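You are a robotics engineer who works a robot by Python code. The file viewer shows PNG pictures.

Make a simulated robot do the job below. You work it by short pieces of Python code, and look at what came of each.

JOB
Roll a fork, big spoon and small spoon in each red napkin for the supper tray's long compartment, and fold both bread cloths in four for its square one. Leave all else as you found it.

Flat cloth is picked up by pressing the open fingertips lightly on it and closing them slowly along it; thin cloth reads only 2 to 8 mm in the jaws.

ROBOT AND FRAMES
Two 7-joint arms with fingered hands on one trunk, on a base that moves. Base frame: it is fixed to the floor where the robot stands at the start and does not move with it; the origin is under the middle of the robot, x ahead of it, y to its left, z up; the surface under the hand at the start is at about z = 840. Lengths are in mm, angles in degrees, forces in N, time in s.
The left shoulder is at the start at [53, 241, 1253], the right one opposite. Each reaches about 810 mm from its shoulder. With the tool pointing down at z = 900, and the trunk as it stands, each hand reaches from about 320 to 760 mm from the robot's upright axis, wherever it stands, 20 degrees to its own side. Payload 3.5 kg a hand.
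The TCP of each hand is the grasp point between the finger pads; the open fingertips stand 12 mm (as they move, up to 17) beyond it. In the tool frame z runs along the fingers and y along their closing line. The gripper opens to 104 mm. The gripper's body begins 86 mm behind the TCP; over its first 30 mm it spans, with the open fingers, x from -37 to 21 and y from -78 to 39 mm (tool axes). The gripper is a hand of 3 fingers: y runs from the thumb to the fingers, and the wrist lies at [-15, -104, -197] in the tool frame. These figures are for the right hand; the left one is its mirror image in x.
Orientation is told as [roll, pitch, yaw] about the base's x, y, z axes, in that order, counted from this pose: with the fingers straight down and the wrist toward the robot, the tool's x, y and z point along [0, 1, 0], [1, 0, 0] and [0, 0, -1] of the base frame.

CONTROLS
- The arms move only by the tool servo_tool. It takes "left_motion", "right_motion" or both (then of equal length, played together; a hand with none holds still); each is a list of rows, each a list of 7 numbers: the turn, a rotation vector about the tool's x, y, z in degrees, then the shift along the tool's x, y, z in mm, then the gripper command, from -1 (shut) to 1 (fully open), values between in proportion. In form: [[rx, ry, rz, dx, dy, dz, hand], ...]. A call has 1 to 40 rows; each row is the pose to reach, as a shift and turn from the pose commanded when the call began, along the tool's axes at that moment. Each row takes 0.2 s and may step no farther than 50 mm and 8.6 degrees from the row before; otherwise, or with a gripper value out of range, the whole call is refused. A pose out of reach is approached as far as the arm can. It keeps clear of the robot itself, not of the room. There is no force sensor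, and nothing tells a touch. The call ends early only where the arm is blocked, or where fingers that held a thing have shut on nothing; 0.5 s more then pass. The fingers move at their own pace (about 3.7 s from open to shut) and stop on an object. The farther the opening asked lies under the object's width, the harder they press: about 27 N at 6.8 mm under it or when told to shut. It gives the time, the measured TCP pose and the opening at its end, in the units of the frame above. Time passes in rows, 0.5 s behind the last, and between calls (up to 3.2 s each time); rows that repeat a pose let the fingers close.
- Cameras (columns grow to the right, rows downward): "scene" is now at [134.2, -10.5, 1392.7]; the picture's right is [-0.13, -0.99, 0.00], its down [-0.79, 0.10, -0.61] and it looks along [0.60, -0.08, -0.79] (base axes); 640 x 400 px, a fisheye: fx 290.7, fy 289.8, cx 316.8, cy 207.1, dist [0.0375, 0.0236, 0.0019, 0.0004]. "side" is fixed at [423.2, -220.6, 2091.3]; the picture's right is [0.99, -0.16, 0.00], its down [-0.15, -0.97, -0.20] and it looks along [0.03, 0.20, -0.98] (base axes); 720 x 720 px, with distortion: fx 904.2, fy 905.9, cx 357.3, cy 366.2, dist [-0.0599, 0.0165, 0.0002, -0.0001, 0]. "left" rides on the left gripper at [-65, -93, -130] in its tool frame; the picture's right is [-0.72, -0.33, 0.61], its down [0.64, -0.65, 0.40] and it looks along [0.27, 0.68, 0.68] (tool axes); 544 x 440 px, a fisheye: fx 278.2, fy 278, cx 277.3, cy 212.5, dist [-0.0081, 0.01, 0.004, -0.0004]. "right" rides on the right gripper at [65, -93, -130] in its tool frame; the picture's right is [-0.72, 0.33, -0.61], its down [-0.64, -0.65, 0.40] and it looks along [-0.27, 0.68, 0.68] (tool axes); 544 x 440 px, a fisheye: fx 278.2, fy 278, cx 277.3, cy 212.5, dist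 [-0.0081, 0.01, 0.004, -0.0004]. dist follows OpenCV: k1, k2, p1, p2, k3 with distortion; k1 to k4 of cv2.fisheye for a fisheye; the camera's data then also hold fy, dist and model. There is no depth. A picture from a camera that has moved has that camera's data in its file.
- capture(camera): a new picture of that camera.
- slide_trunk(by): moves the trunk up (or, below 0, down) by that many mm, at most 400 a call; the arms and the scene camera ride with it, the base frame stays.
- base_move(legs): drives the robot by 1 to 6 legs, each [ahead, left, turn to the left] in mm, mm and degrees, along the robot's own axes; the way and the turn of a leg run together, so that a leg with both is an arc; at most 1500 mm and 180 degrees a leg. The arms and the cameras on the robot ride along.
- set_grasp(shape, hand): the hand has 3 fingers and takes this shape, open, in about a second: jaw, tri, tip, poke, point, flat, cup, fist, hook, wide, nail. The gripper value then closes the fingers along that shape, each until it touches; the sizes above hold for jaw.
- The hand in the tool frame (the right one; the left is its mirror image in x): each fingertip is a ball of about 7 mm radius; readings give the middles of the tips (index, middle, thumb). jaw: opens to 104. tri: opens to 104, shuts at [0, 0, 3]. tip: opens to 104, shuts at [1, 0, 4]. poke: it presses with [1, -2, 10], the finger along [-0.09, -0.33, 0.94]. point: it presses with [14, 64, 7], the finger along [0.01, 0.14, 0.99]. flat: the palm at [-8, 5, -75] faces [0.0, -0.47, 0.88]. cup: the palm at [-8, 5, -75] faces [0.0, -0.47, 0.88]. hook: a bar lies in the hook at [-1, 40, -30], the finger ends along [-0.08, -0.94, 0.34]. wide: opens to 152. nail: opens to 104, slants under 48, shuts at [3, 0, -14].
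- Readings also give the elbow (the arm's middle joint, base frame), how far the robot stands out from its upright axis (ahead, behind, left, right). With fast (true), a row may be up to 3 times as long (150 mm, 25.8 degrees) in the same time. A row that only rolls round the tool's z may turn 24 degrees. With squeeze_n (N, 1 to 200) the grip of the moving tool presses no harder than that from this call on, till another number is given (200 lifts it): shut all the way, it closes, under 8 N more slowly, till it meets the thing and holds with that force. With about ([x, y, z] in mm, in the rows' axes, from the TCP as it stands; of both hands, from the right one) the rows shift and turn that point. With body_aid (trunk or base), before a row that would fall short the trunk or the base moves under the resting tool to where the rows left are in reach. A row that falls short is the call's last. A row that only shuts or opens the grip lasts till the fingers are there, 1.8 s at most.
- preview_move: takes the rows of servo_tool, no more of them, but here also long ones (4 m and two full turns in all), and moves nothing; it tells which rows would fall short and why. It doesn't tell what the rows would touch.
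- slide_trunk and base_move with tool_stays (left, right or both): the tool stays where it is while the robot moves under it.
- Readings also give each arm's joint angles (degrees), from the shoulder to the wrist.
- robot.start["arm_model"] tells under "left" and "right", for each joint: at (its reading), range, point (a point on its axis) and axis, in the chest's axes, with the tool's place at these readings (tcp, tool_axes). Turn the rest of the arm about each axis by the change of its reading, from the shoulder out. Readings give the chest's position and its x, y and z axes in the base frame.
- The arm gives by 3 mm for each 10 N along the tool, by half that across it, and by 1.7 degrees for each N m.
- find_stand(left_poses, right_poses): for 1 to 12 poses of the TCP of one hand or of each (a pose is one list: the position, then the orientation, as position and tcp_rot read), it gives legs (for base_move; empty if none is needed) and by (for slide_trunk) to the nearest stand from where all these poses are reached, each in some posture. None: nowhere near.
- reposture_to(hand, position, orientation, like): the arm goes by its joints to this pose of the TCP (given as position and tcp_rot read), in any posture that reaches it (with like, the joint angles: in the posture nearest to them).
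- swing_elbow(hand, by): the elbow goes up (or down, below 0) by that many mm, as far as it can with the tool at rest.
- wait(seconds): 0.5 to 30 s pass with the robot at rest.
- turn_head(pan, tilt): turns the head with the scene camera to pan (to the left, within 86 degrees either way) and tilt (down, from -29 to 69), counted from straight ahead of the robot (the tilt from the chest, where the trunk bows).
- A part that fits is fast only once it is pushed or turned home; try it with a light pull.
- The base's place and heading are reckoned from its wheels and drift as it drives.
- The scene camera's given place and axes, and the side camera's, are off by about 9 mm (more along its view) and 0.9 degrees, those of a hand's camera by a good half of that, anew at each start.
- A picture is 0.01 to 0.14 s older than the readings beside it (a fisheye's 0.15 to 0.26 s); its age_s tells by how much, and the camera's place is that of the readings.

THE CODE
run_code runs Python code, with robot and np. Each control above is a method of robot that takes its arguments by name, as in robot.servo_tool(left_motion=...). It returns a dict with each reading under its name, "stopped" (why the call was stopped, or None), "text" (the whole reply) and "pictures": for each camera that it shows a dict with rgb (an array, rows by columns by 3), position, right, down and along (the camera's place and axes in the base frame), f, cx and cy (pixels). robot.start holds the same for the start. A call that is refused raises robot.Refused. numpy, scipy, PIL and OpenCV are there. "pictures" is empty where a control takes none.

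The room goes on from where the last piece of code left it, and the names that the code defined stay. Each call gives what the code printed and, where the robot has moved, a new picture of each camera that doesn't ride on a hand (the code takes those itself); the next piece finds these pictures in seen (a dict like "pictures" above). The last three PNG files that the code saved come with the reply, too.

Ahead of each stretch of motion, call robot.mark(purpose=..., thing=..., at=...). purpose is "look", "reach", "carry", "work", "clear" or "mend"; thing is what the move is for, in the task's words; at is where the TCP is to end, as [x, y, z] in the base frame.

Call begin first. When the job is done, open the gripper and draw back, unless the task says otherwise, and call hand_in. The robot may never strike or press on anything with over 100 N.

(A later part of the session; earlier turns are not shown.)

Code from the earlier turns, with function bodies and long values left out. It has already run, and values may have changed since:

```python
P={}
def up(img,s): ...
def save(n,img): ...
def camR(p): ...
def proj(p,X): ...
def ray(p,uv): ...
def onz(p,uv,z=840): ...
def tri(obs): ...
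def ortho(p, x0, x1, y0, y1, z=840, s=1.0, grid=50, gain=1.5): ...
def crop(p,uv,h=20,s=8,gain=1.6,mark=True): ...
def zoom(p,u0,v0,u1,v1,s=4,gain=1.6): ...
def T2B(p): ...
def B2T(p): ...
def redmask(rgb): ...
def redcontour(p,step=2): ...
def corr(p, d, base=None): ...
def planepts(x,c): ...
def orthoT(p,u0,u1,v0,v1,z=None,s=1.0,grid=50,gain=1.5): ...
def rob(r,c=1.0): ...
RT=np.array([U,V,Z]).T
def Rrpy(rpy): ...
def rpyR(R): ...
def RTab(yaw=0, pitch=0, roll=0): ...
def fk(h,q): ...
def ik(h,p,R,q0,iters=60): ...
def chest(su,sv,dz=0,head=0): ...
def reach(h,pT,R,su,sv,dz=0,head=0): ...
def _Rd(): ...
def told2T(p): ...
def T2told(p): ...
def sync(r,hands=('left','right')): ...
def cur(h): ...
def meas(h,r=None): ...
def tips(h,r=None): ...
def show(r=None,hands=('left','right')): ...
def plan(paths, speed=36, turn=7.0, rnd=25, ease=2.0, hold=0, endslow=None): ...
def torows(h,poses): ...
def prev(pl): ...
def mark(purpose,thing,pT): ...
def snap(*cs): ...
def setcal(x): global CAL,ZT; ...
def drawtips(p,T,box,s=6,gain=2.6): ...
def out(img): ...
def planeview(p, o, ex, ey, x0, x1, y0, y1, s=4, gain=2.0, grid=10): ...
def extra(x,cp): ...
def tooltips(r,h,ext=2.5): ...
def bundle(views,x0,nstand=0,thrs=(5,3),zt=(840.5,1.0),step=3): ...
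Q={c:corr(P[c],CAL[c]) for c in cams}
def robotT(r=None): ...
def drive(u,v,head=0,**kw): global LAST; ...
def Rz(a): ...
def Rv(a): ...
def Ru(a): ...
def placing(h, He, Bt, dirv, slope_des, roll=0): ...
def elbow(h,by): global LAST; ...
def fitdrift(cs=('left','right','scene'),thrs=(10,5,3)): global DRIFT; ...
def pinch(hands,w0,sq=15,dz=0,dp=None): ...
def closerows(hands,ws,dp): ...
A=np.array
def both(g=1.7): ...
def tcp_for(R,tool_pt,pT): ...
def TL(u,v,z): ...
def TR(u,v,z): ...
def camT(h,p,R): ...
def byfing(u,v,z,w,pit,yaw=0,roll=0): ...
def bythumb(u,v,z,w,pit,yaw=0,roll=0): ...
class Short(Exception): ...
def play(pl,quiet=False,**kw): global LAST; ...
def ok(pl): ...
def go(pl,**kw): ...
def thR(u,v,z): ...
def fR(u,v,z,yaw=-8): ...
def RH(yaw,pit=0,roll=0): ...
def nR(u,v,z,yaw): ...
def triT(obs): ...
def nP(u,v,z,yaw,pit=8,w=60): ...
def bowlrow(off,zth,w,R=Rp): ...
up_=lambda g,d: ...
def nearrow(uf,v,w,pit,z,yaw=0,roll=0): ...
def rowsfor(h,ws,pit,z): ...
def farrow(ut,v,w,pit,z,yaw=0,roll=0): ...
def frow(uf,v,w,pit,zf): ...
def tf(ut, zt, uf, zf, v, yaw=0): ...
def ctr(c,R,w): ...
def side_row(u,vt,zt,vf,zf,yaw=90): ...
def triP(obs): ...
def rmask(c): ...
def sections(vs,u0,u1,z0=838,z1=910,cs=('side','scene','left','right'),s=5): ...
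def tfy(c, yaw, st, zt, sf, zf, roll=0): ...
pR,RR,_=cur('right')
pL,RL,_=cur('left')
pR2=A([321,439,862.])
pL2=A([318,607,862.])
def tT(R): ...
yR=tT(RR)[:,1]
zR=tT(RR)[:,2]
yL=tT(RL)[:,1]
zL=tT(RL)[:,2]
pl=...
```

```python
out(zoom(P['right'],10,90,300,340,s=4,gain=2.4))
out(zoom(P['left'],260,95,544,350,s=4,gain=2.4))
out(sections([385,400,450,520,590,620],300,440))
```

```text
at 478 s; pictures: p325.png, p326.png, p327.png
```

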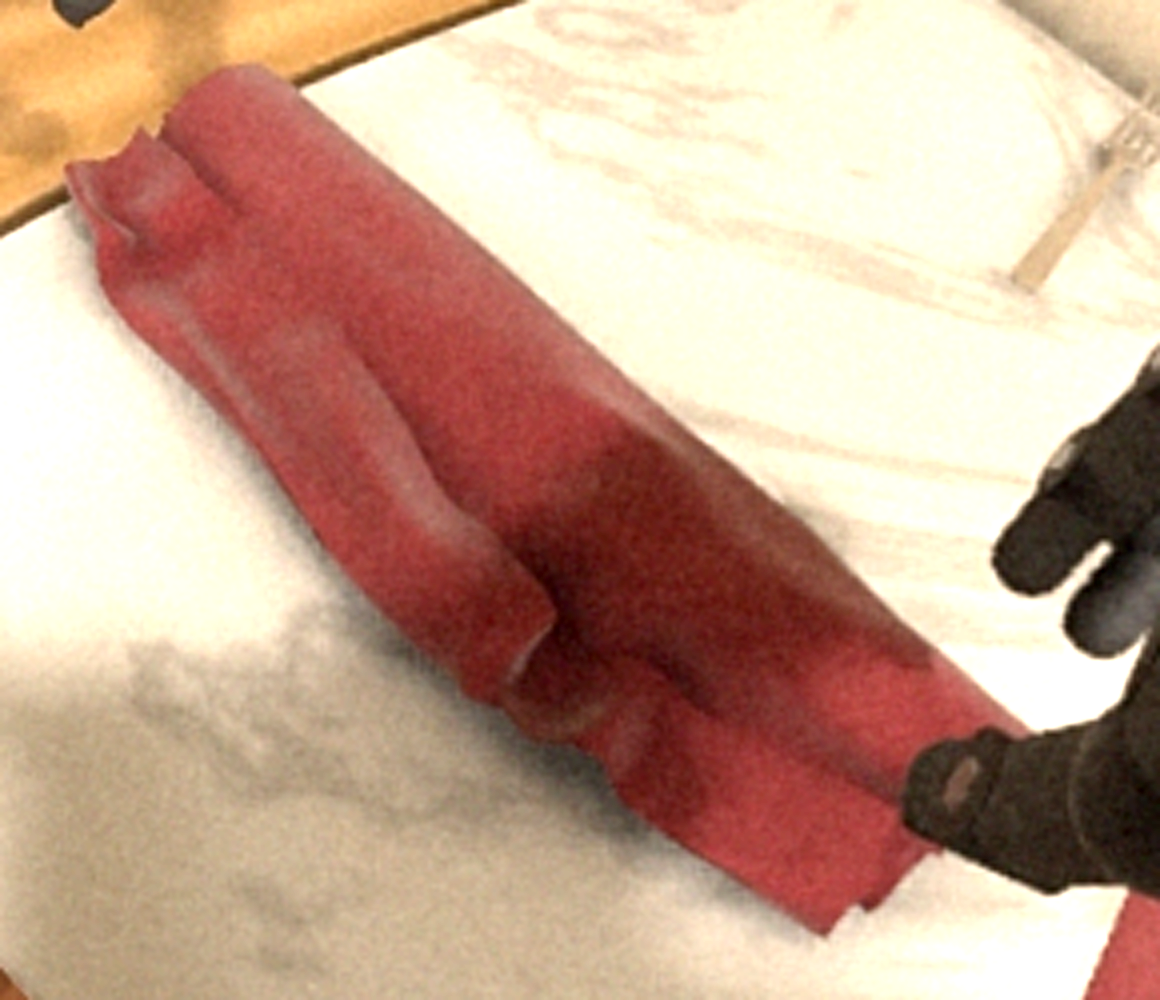

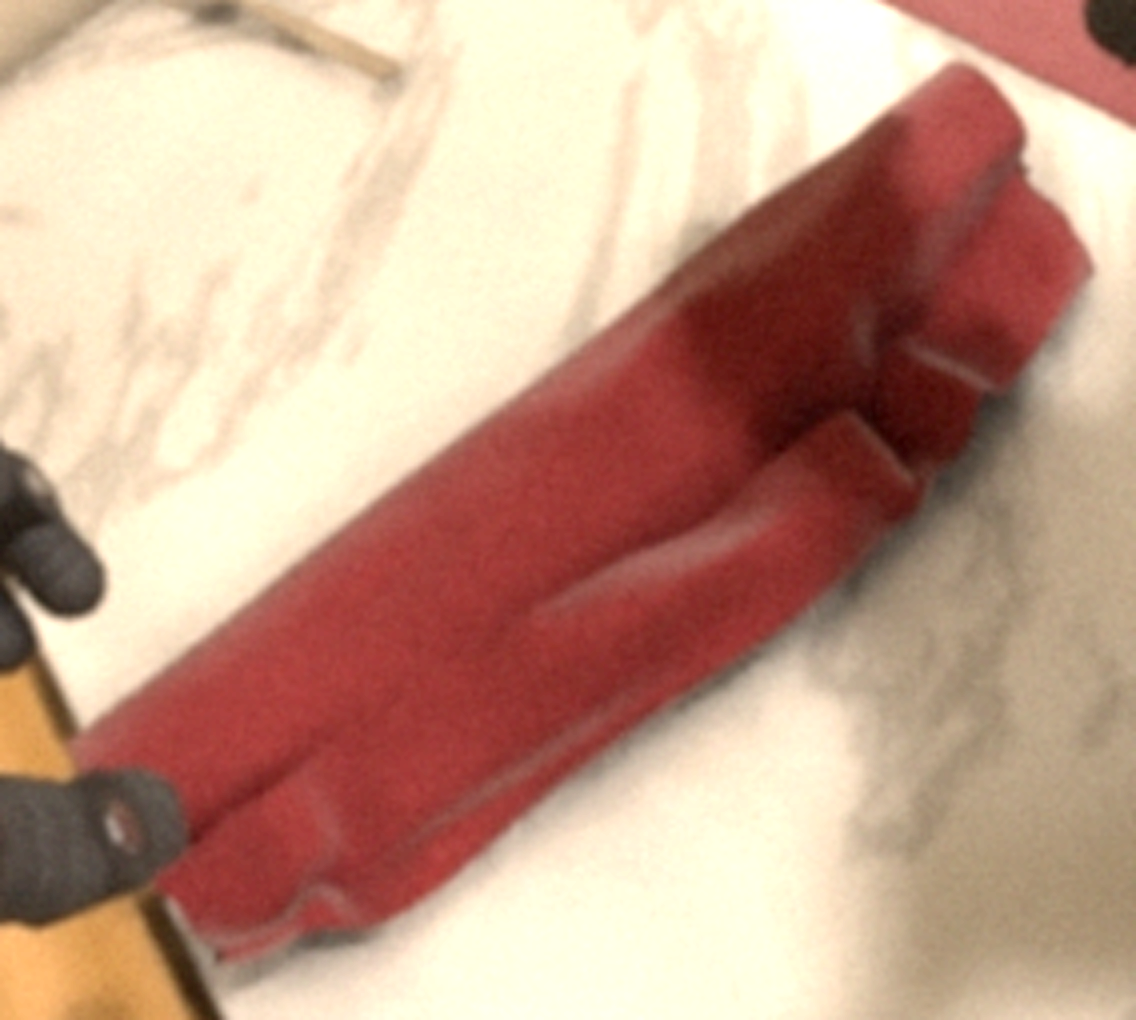

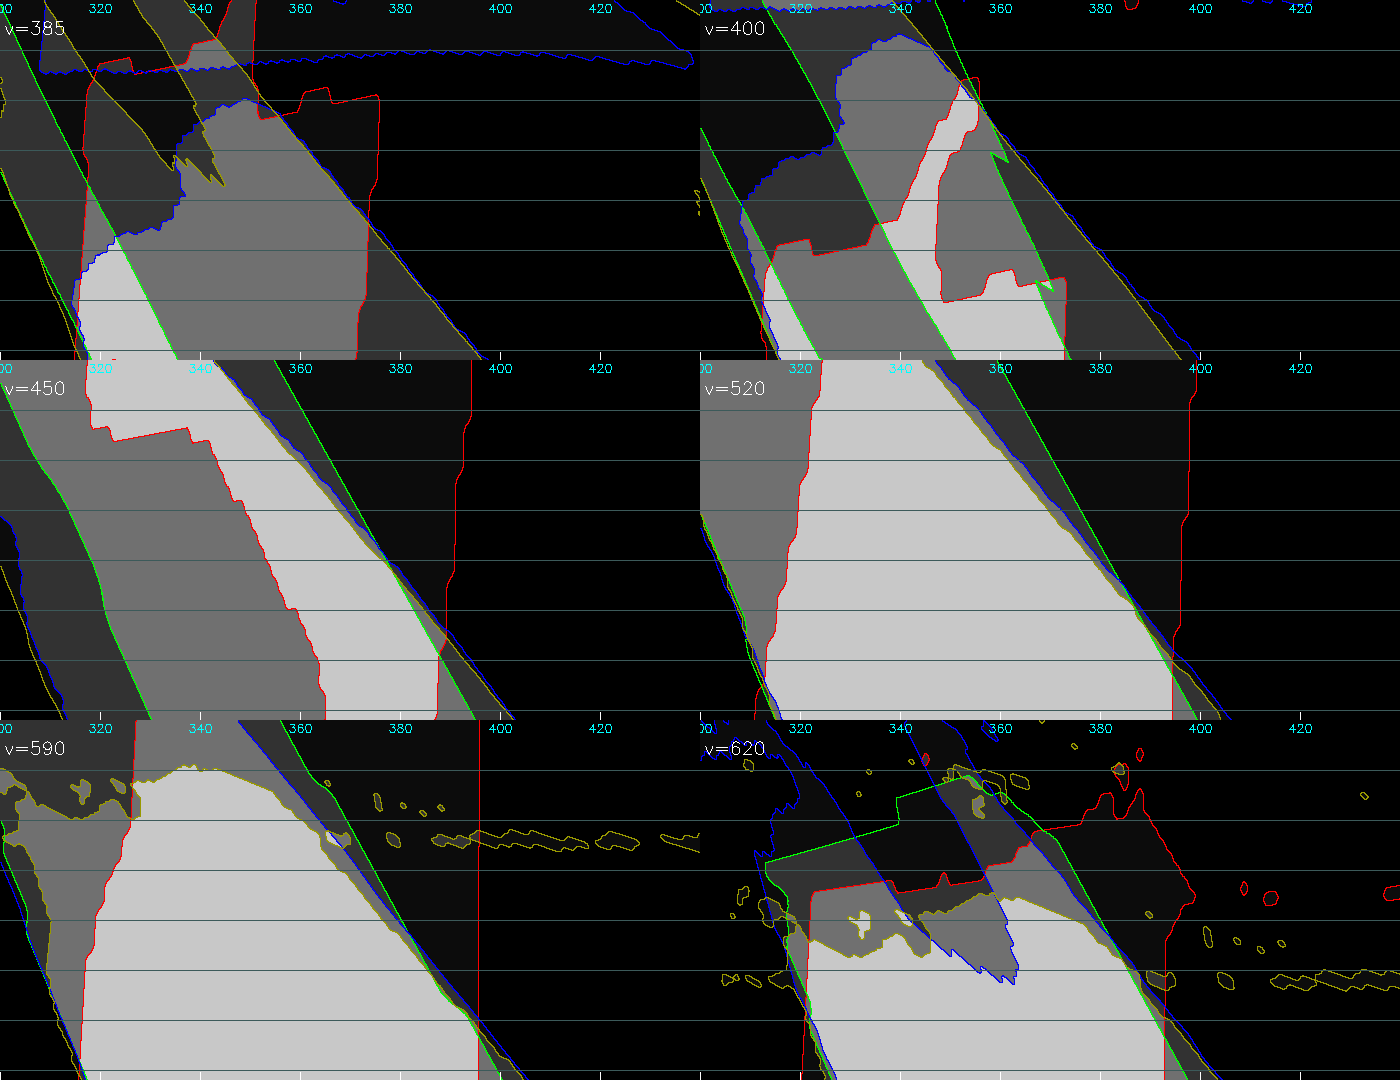

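```python
cR=(355,376); cL=(371,614)
def endrow(c,w,z,pit=0,yaw=0): return (A([c[0],c[1],z]),RTab(yaw,pit,0),w)
mark('reach','first rolled napkin',(cR[0],cR[1],853.5))
pl=plan({'right':[endrow(cR,43,893),endrow(cR,43,853.6)],'left':[endrow(cL,46,893),endrow(cL,46,853.3)]},speed=[16,9])
go(pl,squeeze_n=27)
print(tips('right').round(1)); print(tips('left').round(1))
snap('left','right','scene','side'); both(2.2)
out(orthoT(Q['scene'],280,460,340,660,s=4,grid=20,gain=2.2))
```

```text
10 rows: every row is in reach
right T [355.4 375.4 853.5] err [ 0.4 -0.6 -0.1] rot err 0.3 w 41.5 tips [[5.8, 29.0, 3.5], [-10.4, 28.7, 4.8], [1.0, -28.4, 3.5]] q [70, 15, -104, 105, 24, -84, 102] elbow [ 256.   89. 1120.]
left T [370.7 613.3 852.9] err [-0.3 -0.7 -0.4] rot err 0.5 w 45.9 tips [[-6.5, 30.2, 3.7], [11.4, 29.7, 3.9], [-0.3, -30.7, 3.4]] q [38, 55, -64, 119, 18, -66, 68] elbow [ 103.  853. 1097.]
t 480.6
[[384.4 381.3 850.1]
 [384.1 365.1 848.7]
 [327.  376.3 850. ]]
[[400.9 606.7 849.4]
 [400.5 624.6 849.1]
 [340.  613.2 849.3]]
at 481 s; pictures: scene, side, p328.png, p329.png
```

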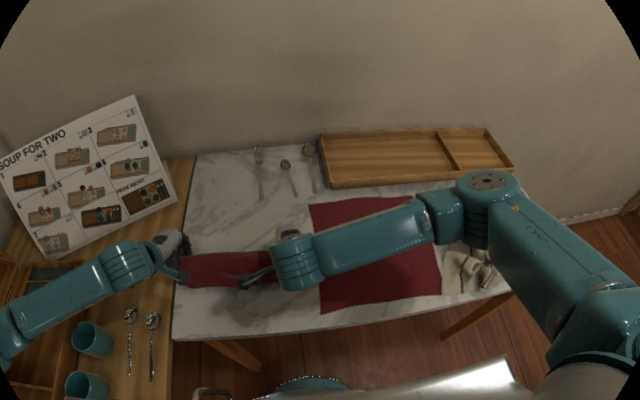

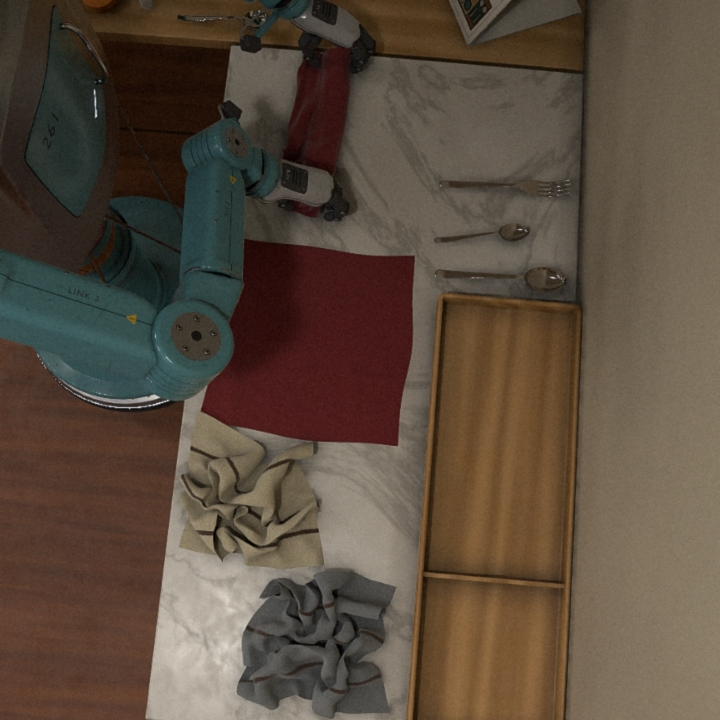

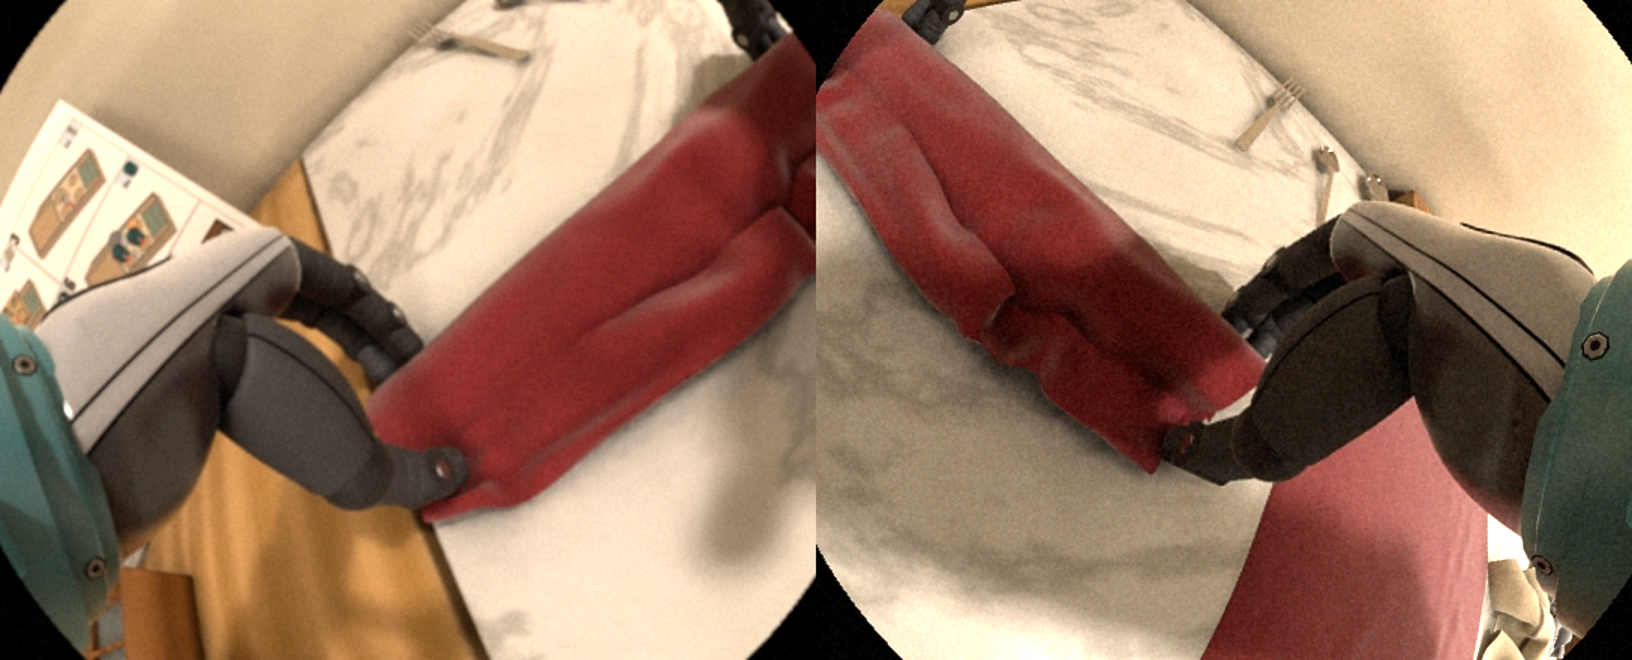

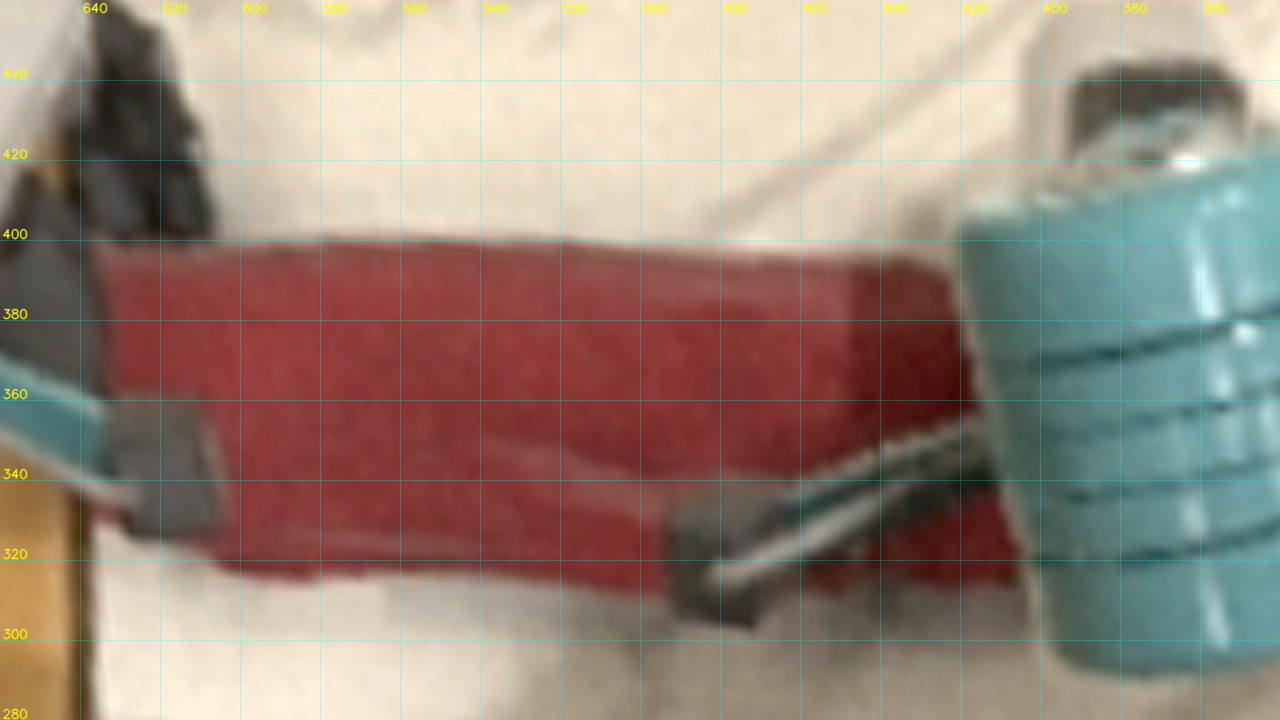

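```python
out(zoom(P['right'],170,180,330,330,s=7,gain=2.8))
out(orthoT(Q['right'],300,400,340,440,z=850,s=9,grid=10,gain=2.8))
```

```text
at 481 s; pictures: p330.png, p331.png
```

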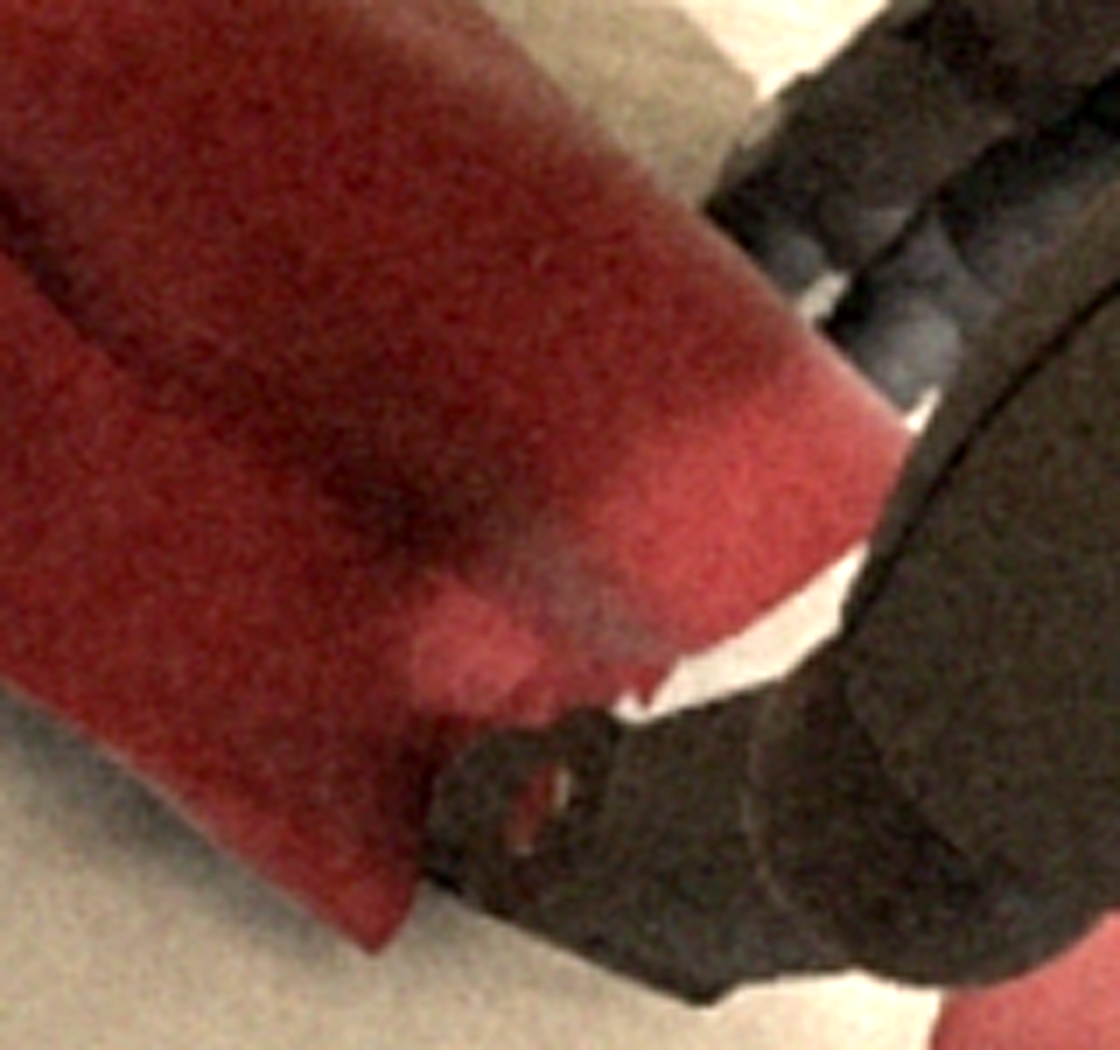

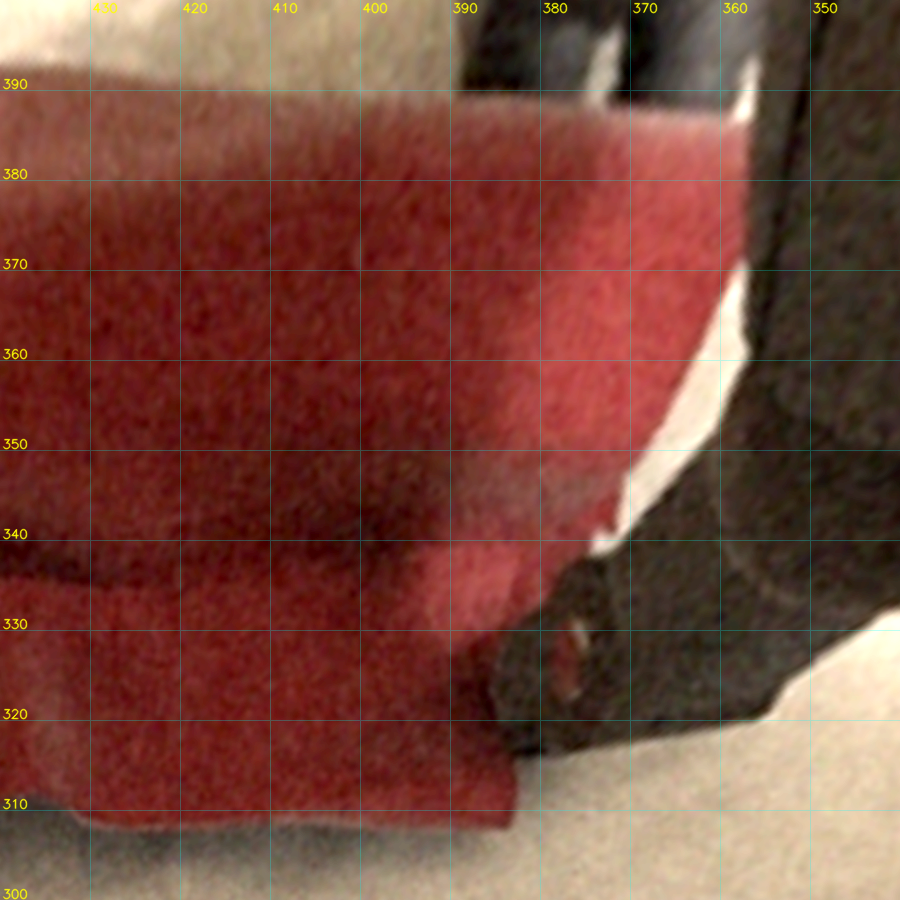

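```python
n=11
rR=[endrow((355,376+4*min(1,(i+1)/4)),max(0,43-(i+1)*4.2),853.2) for i in range(n)]+[endrow((355,380),0,853.2)]*3
rL=[endrow(cL,max(0,46-(i+1)*4.2),852.8) for i in range(n)]+[endrow(cL,0,852.8)]*3
play({'right':rR,'left':rL},squeeze_n=27)
snap('left','right'); both(2.2)
```

```text
right T [354.7 379.4 853.4] err [-0.3 -0.6  0.2] rot err 0.3 w 3.1 tips [[5.2, 9.0, 3.8], [-10.7, 6.1, 2.1], [-2.0, -2.9, 1.6]] q [70, 14, -104, 105, 24, -85, 102] elbow [ 256.   92. 1119.]
left T [370.5 613.  852.3] err [-0.5 -1.  -0.5] rot err 0.5 w 4.0 tips [[-9.5, 8.9, 2.5], [10.6, 9.3, 3.2], [0.4, -4.7, 1.0]] q [39, 56, -66, 119, 18, -66, 69] elbow [ 104.  853. 1099.]
t 485.7
at 486 s; pictures: scene, side, p332.png
```

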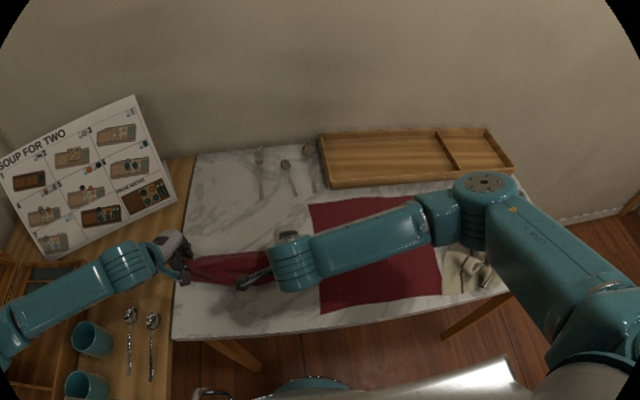

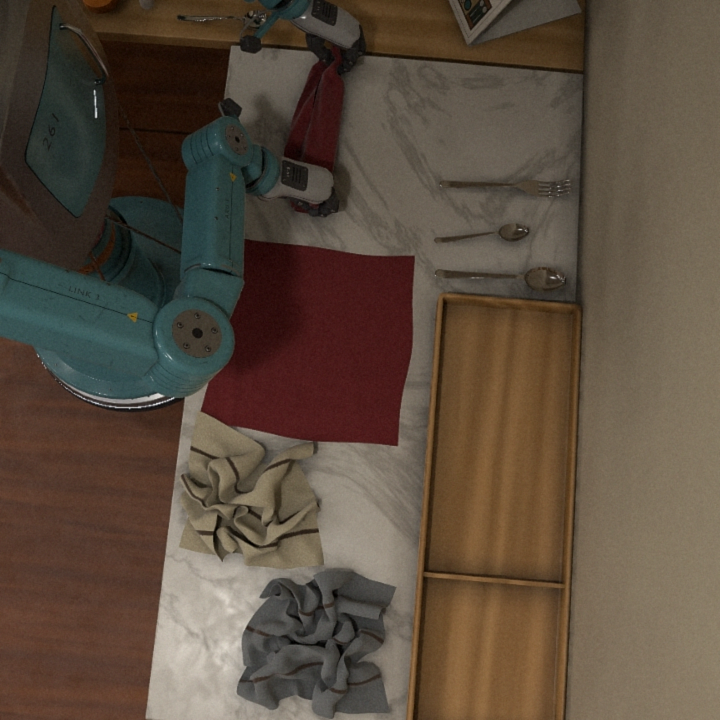

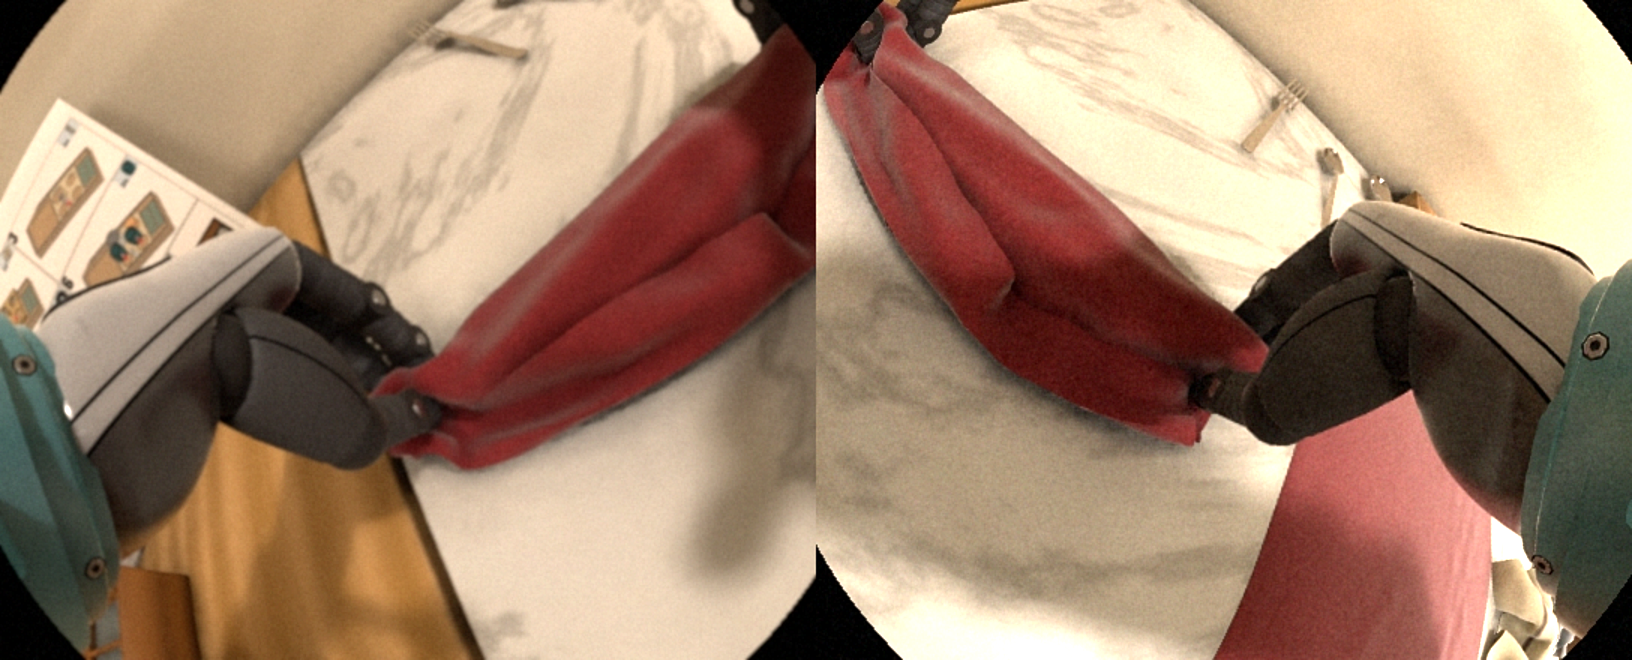

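```python
mark('carry','first rolled napkin',(357,383,895))
pl=plan({'right':[endrow((356,382),0,870),endrow((358,383),0,897)],'left':[endrow((369,612),0,870),endrow((366,611),0,897)]},speed=[5,8])
go(pl)
snap('left','right','scene','side'); both(2.2)
out(zoom(P['scene'],140,200,340,320,s=6,gain=2.4))
```

```text
9 rows: every row is in reach
right T [357.8 382.6 896.4] err [-0.2 -0.4 -0.6] rot err 0.3 w 3.1 tips [[5.2, 9.0, 3.8], [-10.7, 6.1, 2.1], [-2.0, -2.9, 1.6]] q [74, 14, -100, 109, 29, -89, 101] elbow [ 264.   91. 1141.]
left T [365.3 610.5 896.3] err [-0.7 -0.5 -0.7] rot err 0.4 w 3.1 tips [[-5.8, 9.9, 3.3], [9.9, 7.3, 3.3], [0.5, -5.1, 0.4]] q [42, 58, -63, 126, 23, -72, 68] elbow [ 108.  861. 1114.]
t 488.2
at 488 s; pictures: scene, side, p333.png, p334.png
```

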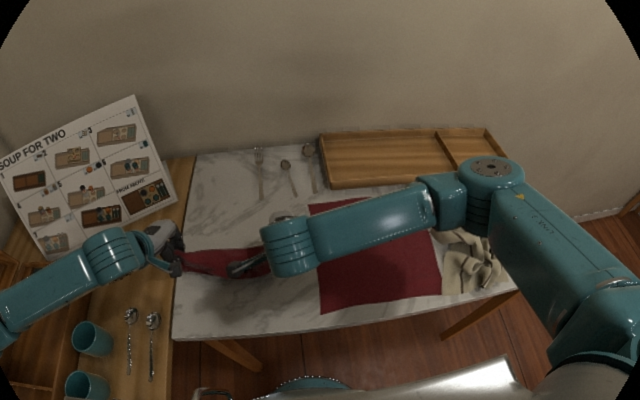

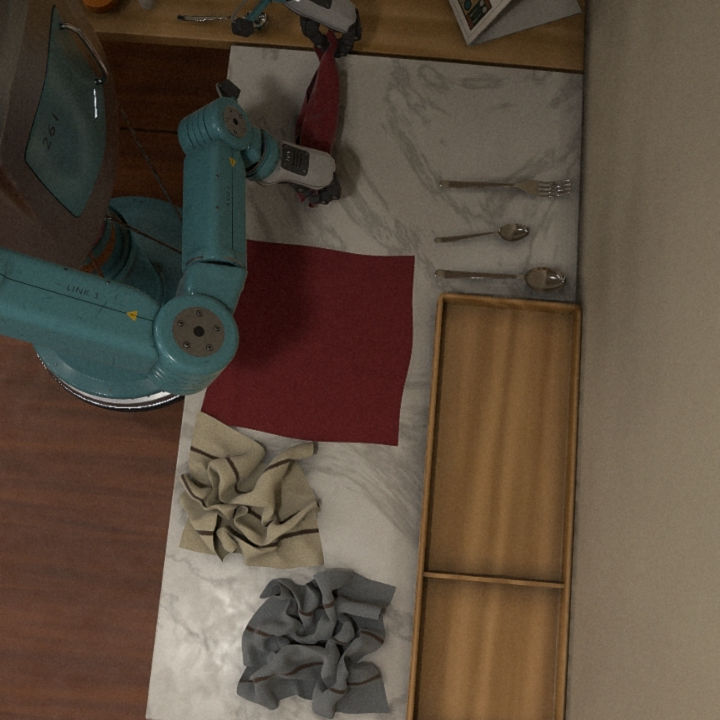

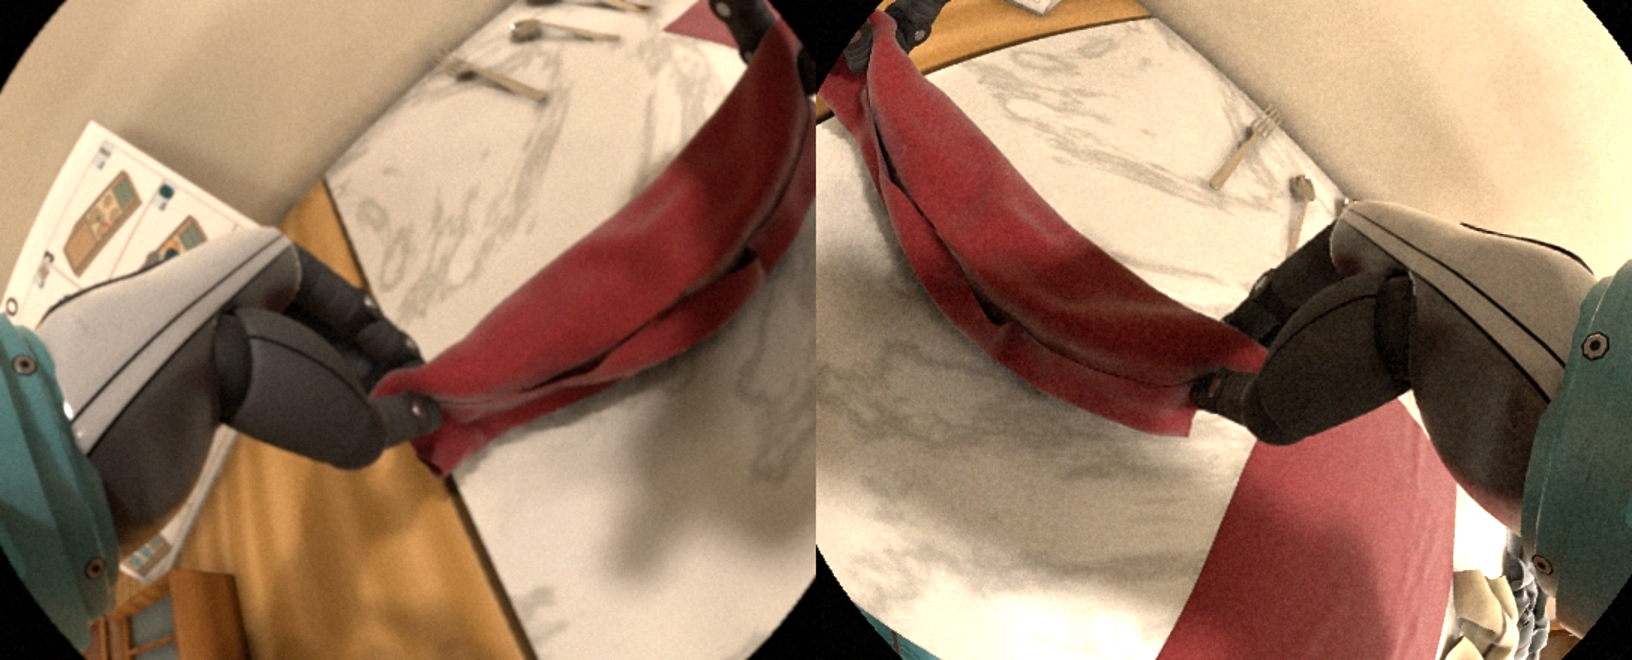

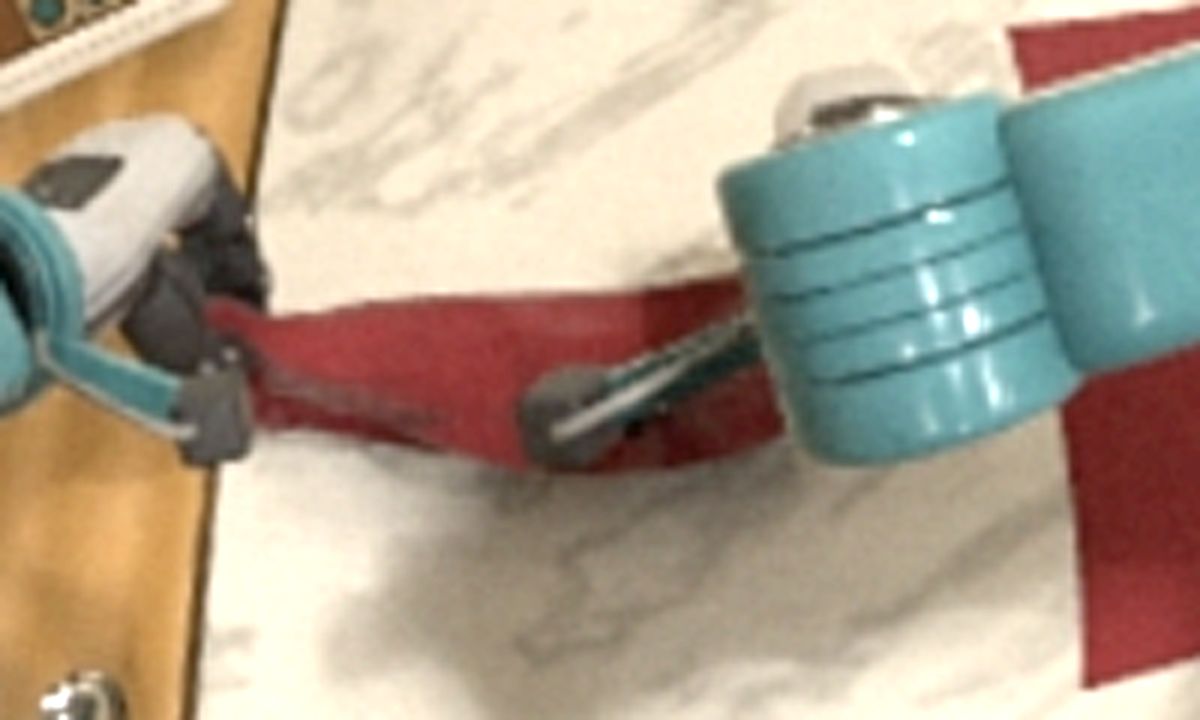

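```python
pl=plan({'right':[endrow((361,381),0,932)],'left':[endrow((363,610),0,932)]},speed=[8])
go(pl)
snap('left','right','scene','side'); both(2.2)
out(zoom(P['scene'],140,200,340,320,s=6,gain=2.4))
```

```text
7 rows: every row is in reach
right T [360.9 380.8 931.5] err [-0.1 -0.2 -0.5] rot err 0.3 w 3.1 tips [[5.2, 9.0, 3.8], [-10.7, 6.1, 2.1], [-2.0, -2.9, 1.6]] q [77, 15, -96, 112, 33, -92, 99] elbow [ 270.   86. 1156.]
left T [361.9 609.8 930.7] err [-1.1 -0.2 -1.3] rot err 0.5 w 3.1 tips [[-5.8, 9.9, 3.3], [9.9, 7.3, 3.3], [0.5, -5.1, 0.4]] q [45, 59, -61, 130, 28, -77, 67] elbow [ 111.  865. 1126.]
t 490.0
at 490 s; pictures: scene, side, p335.png, p336.png
```

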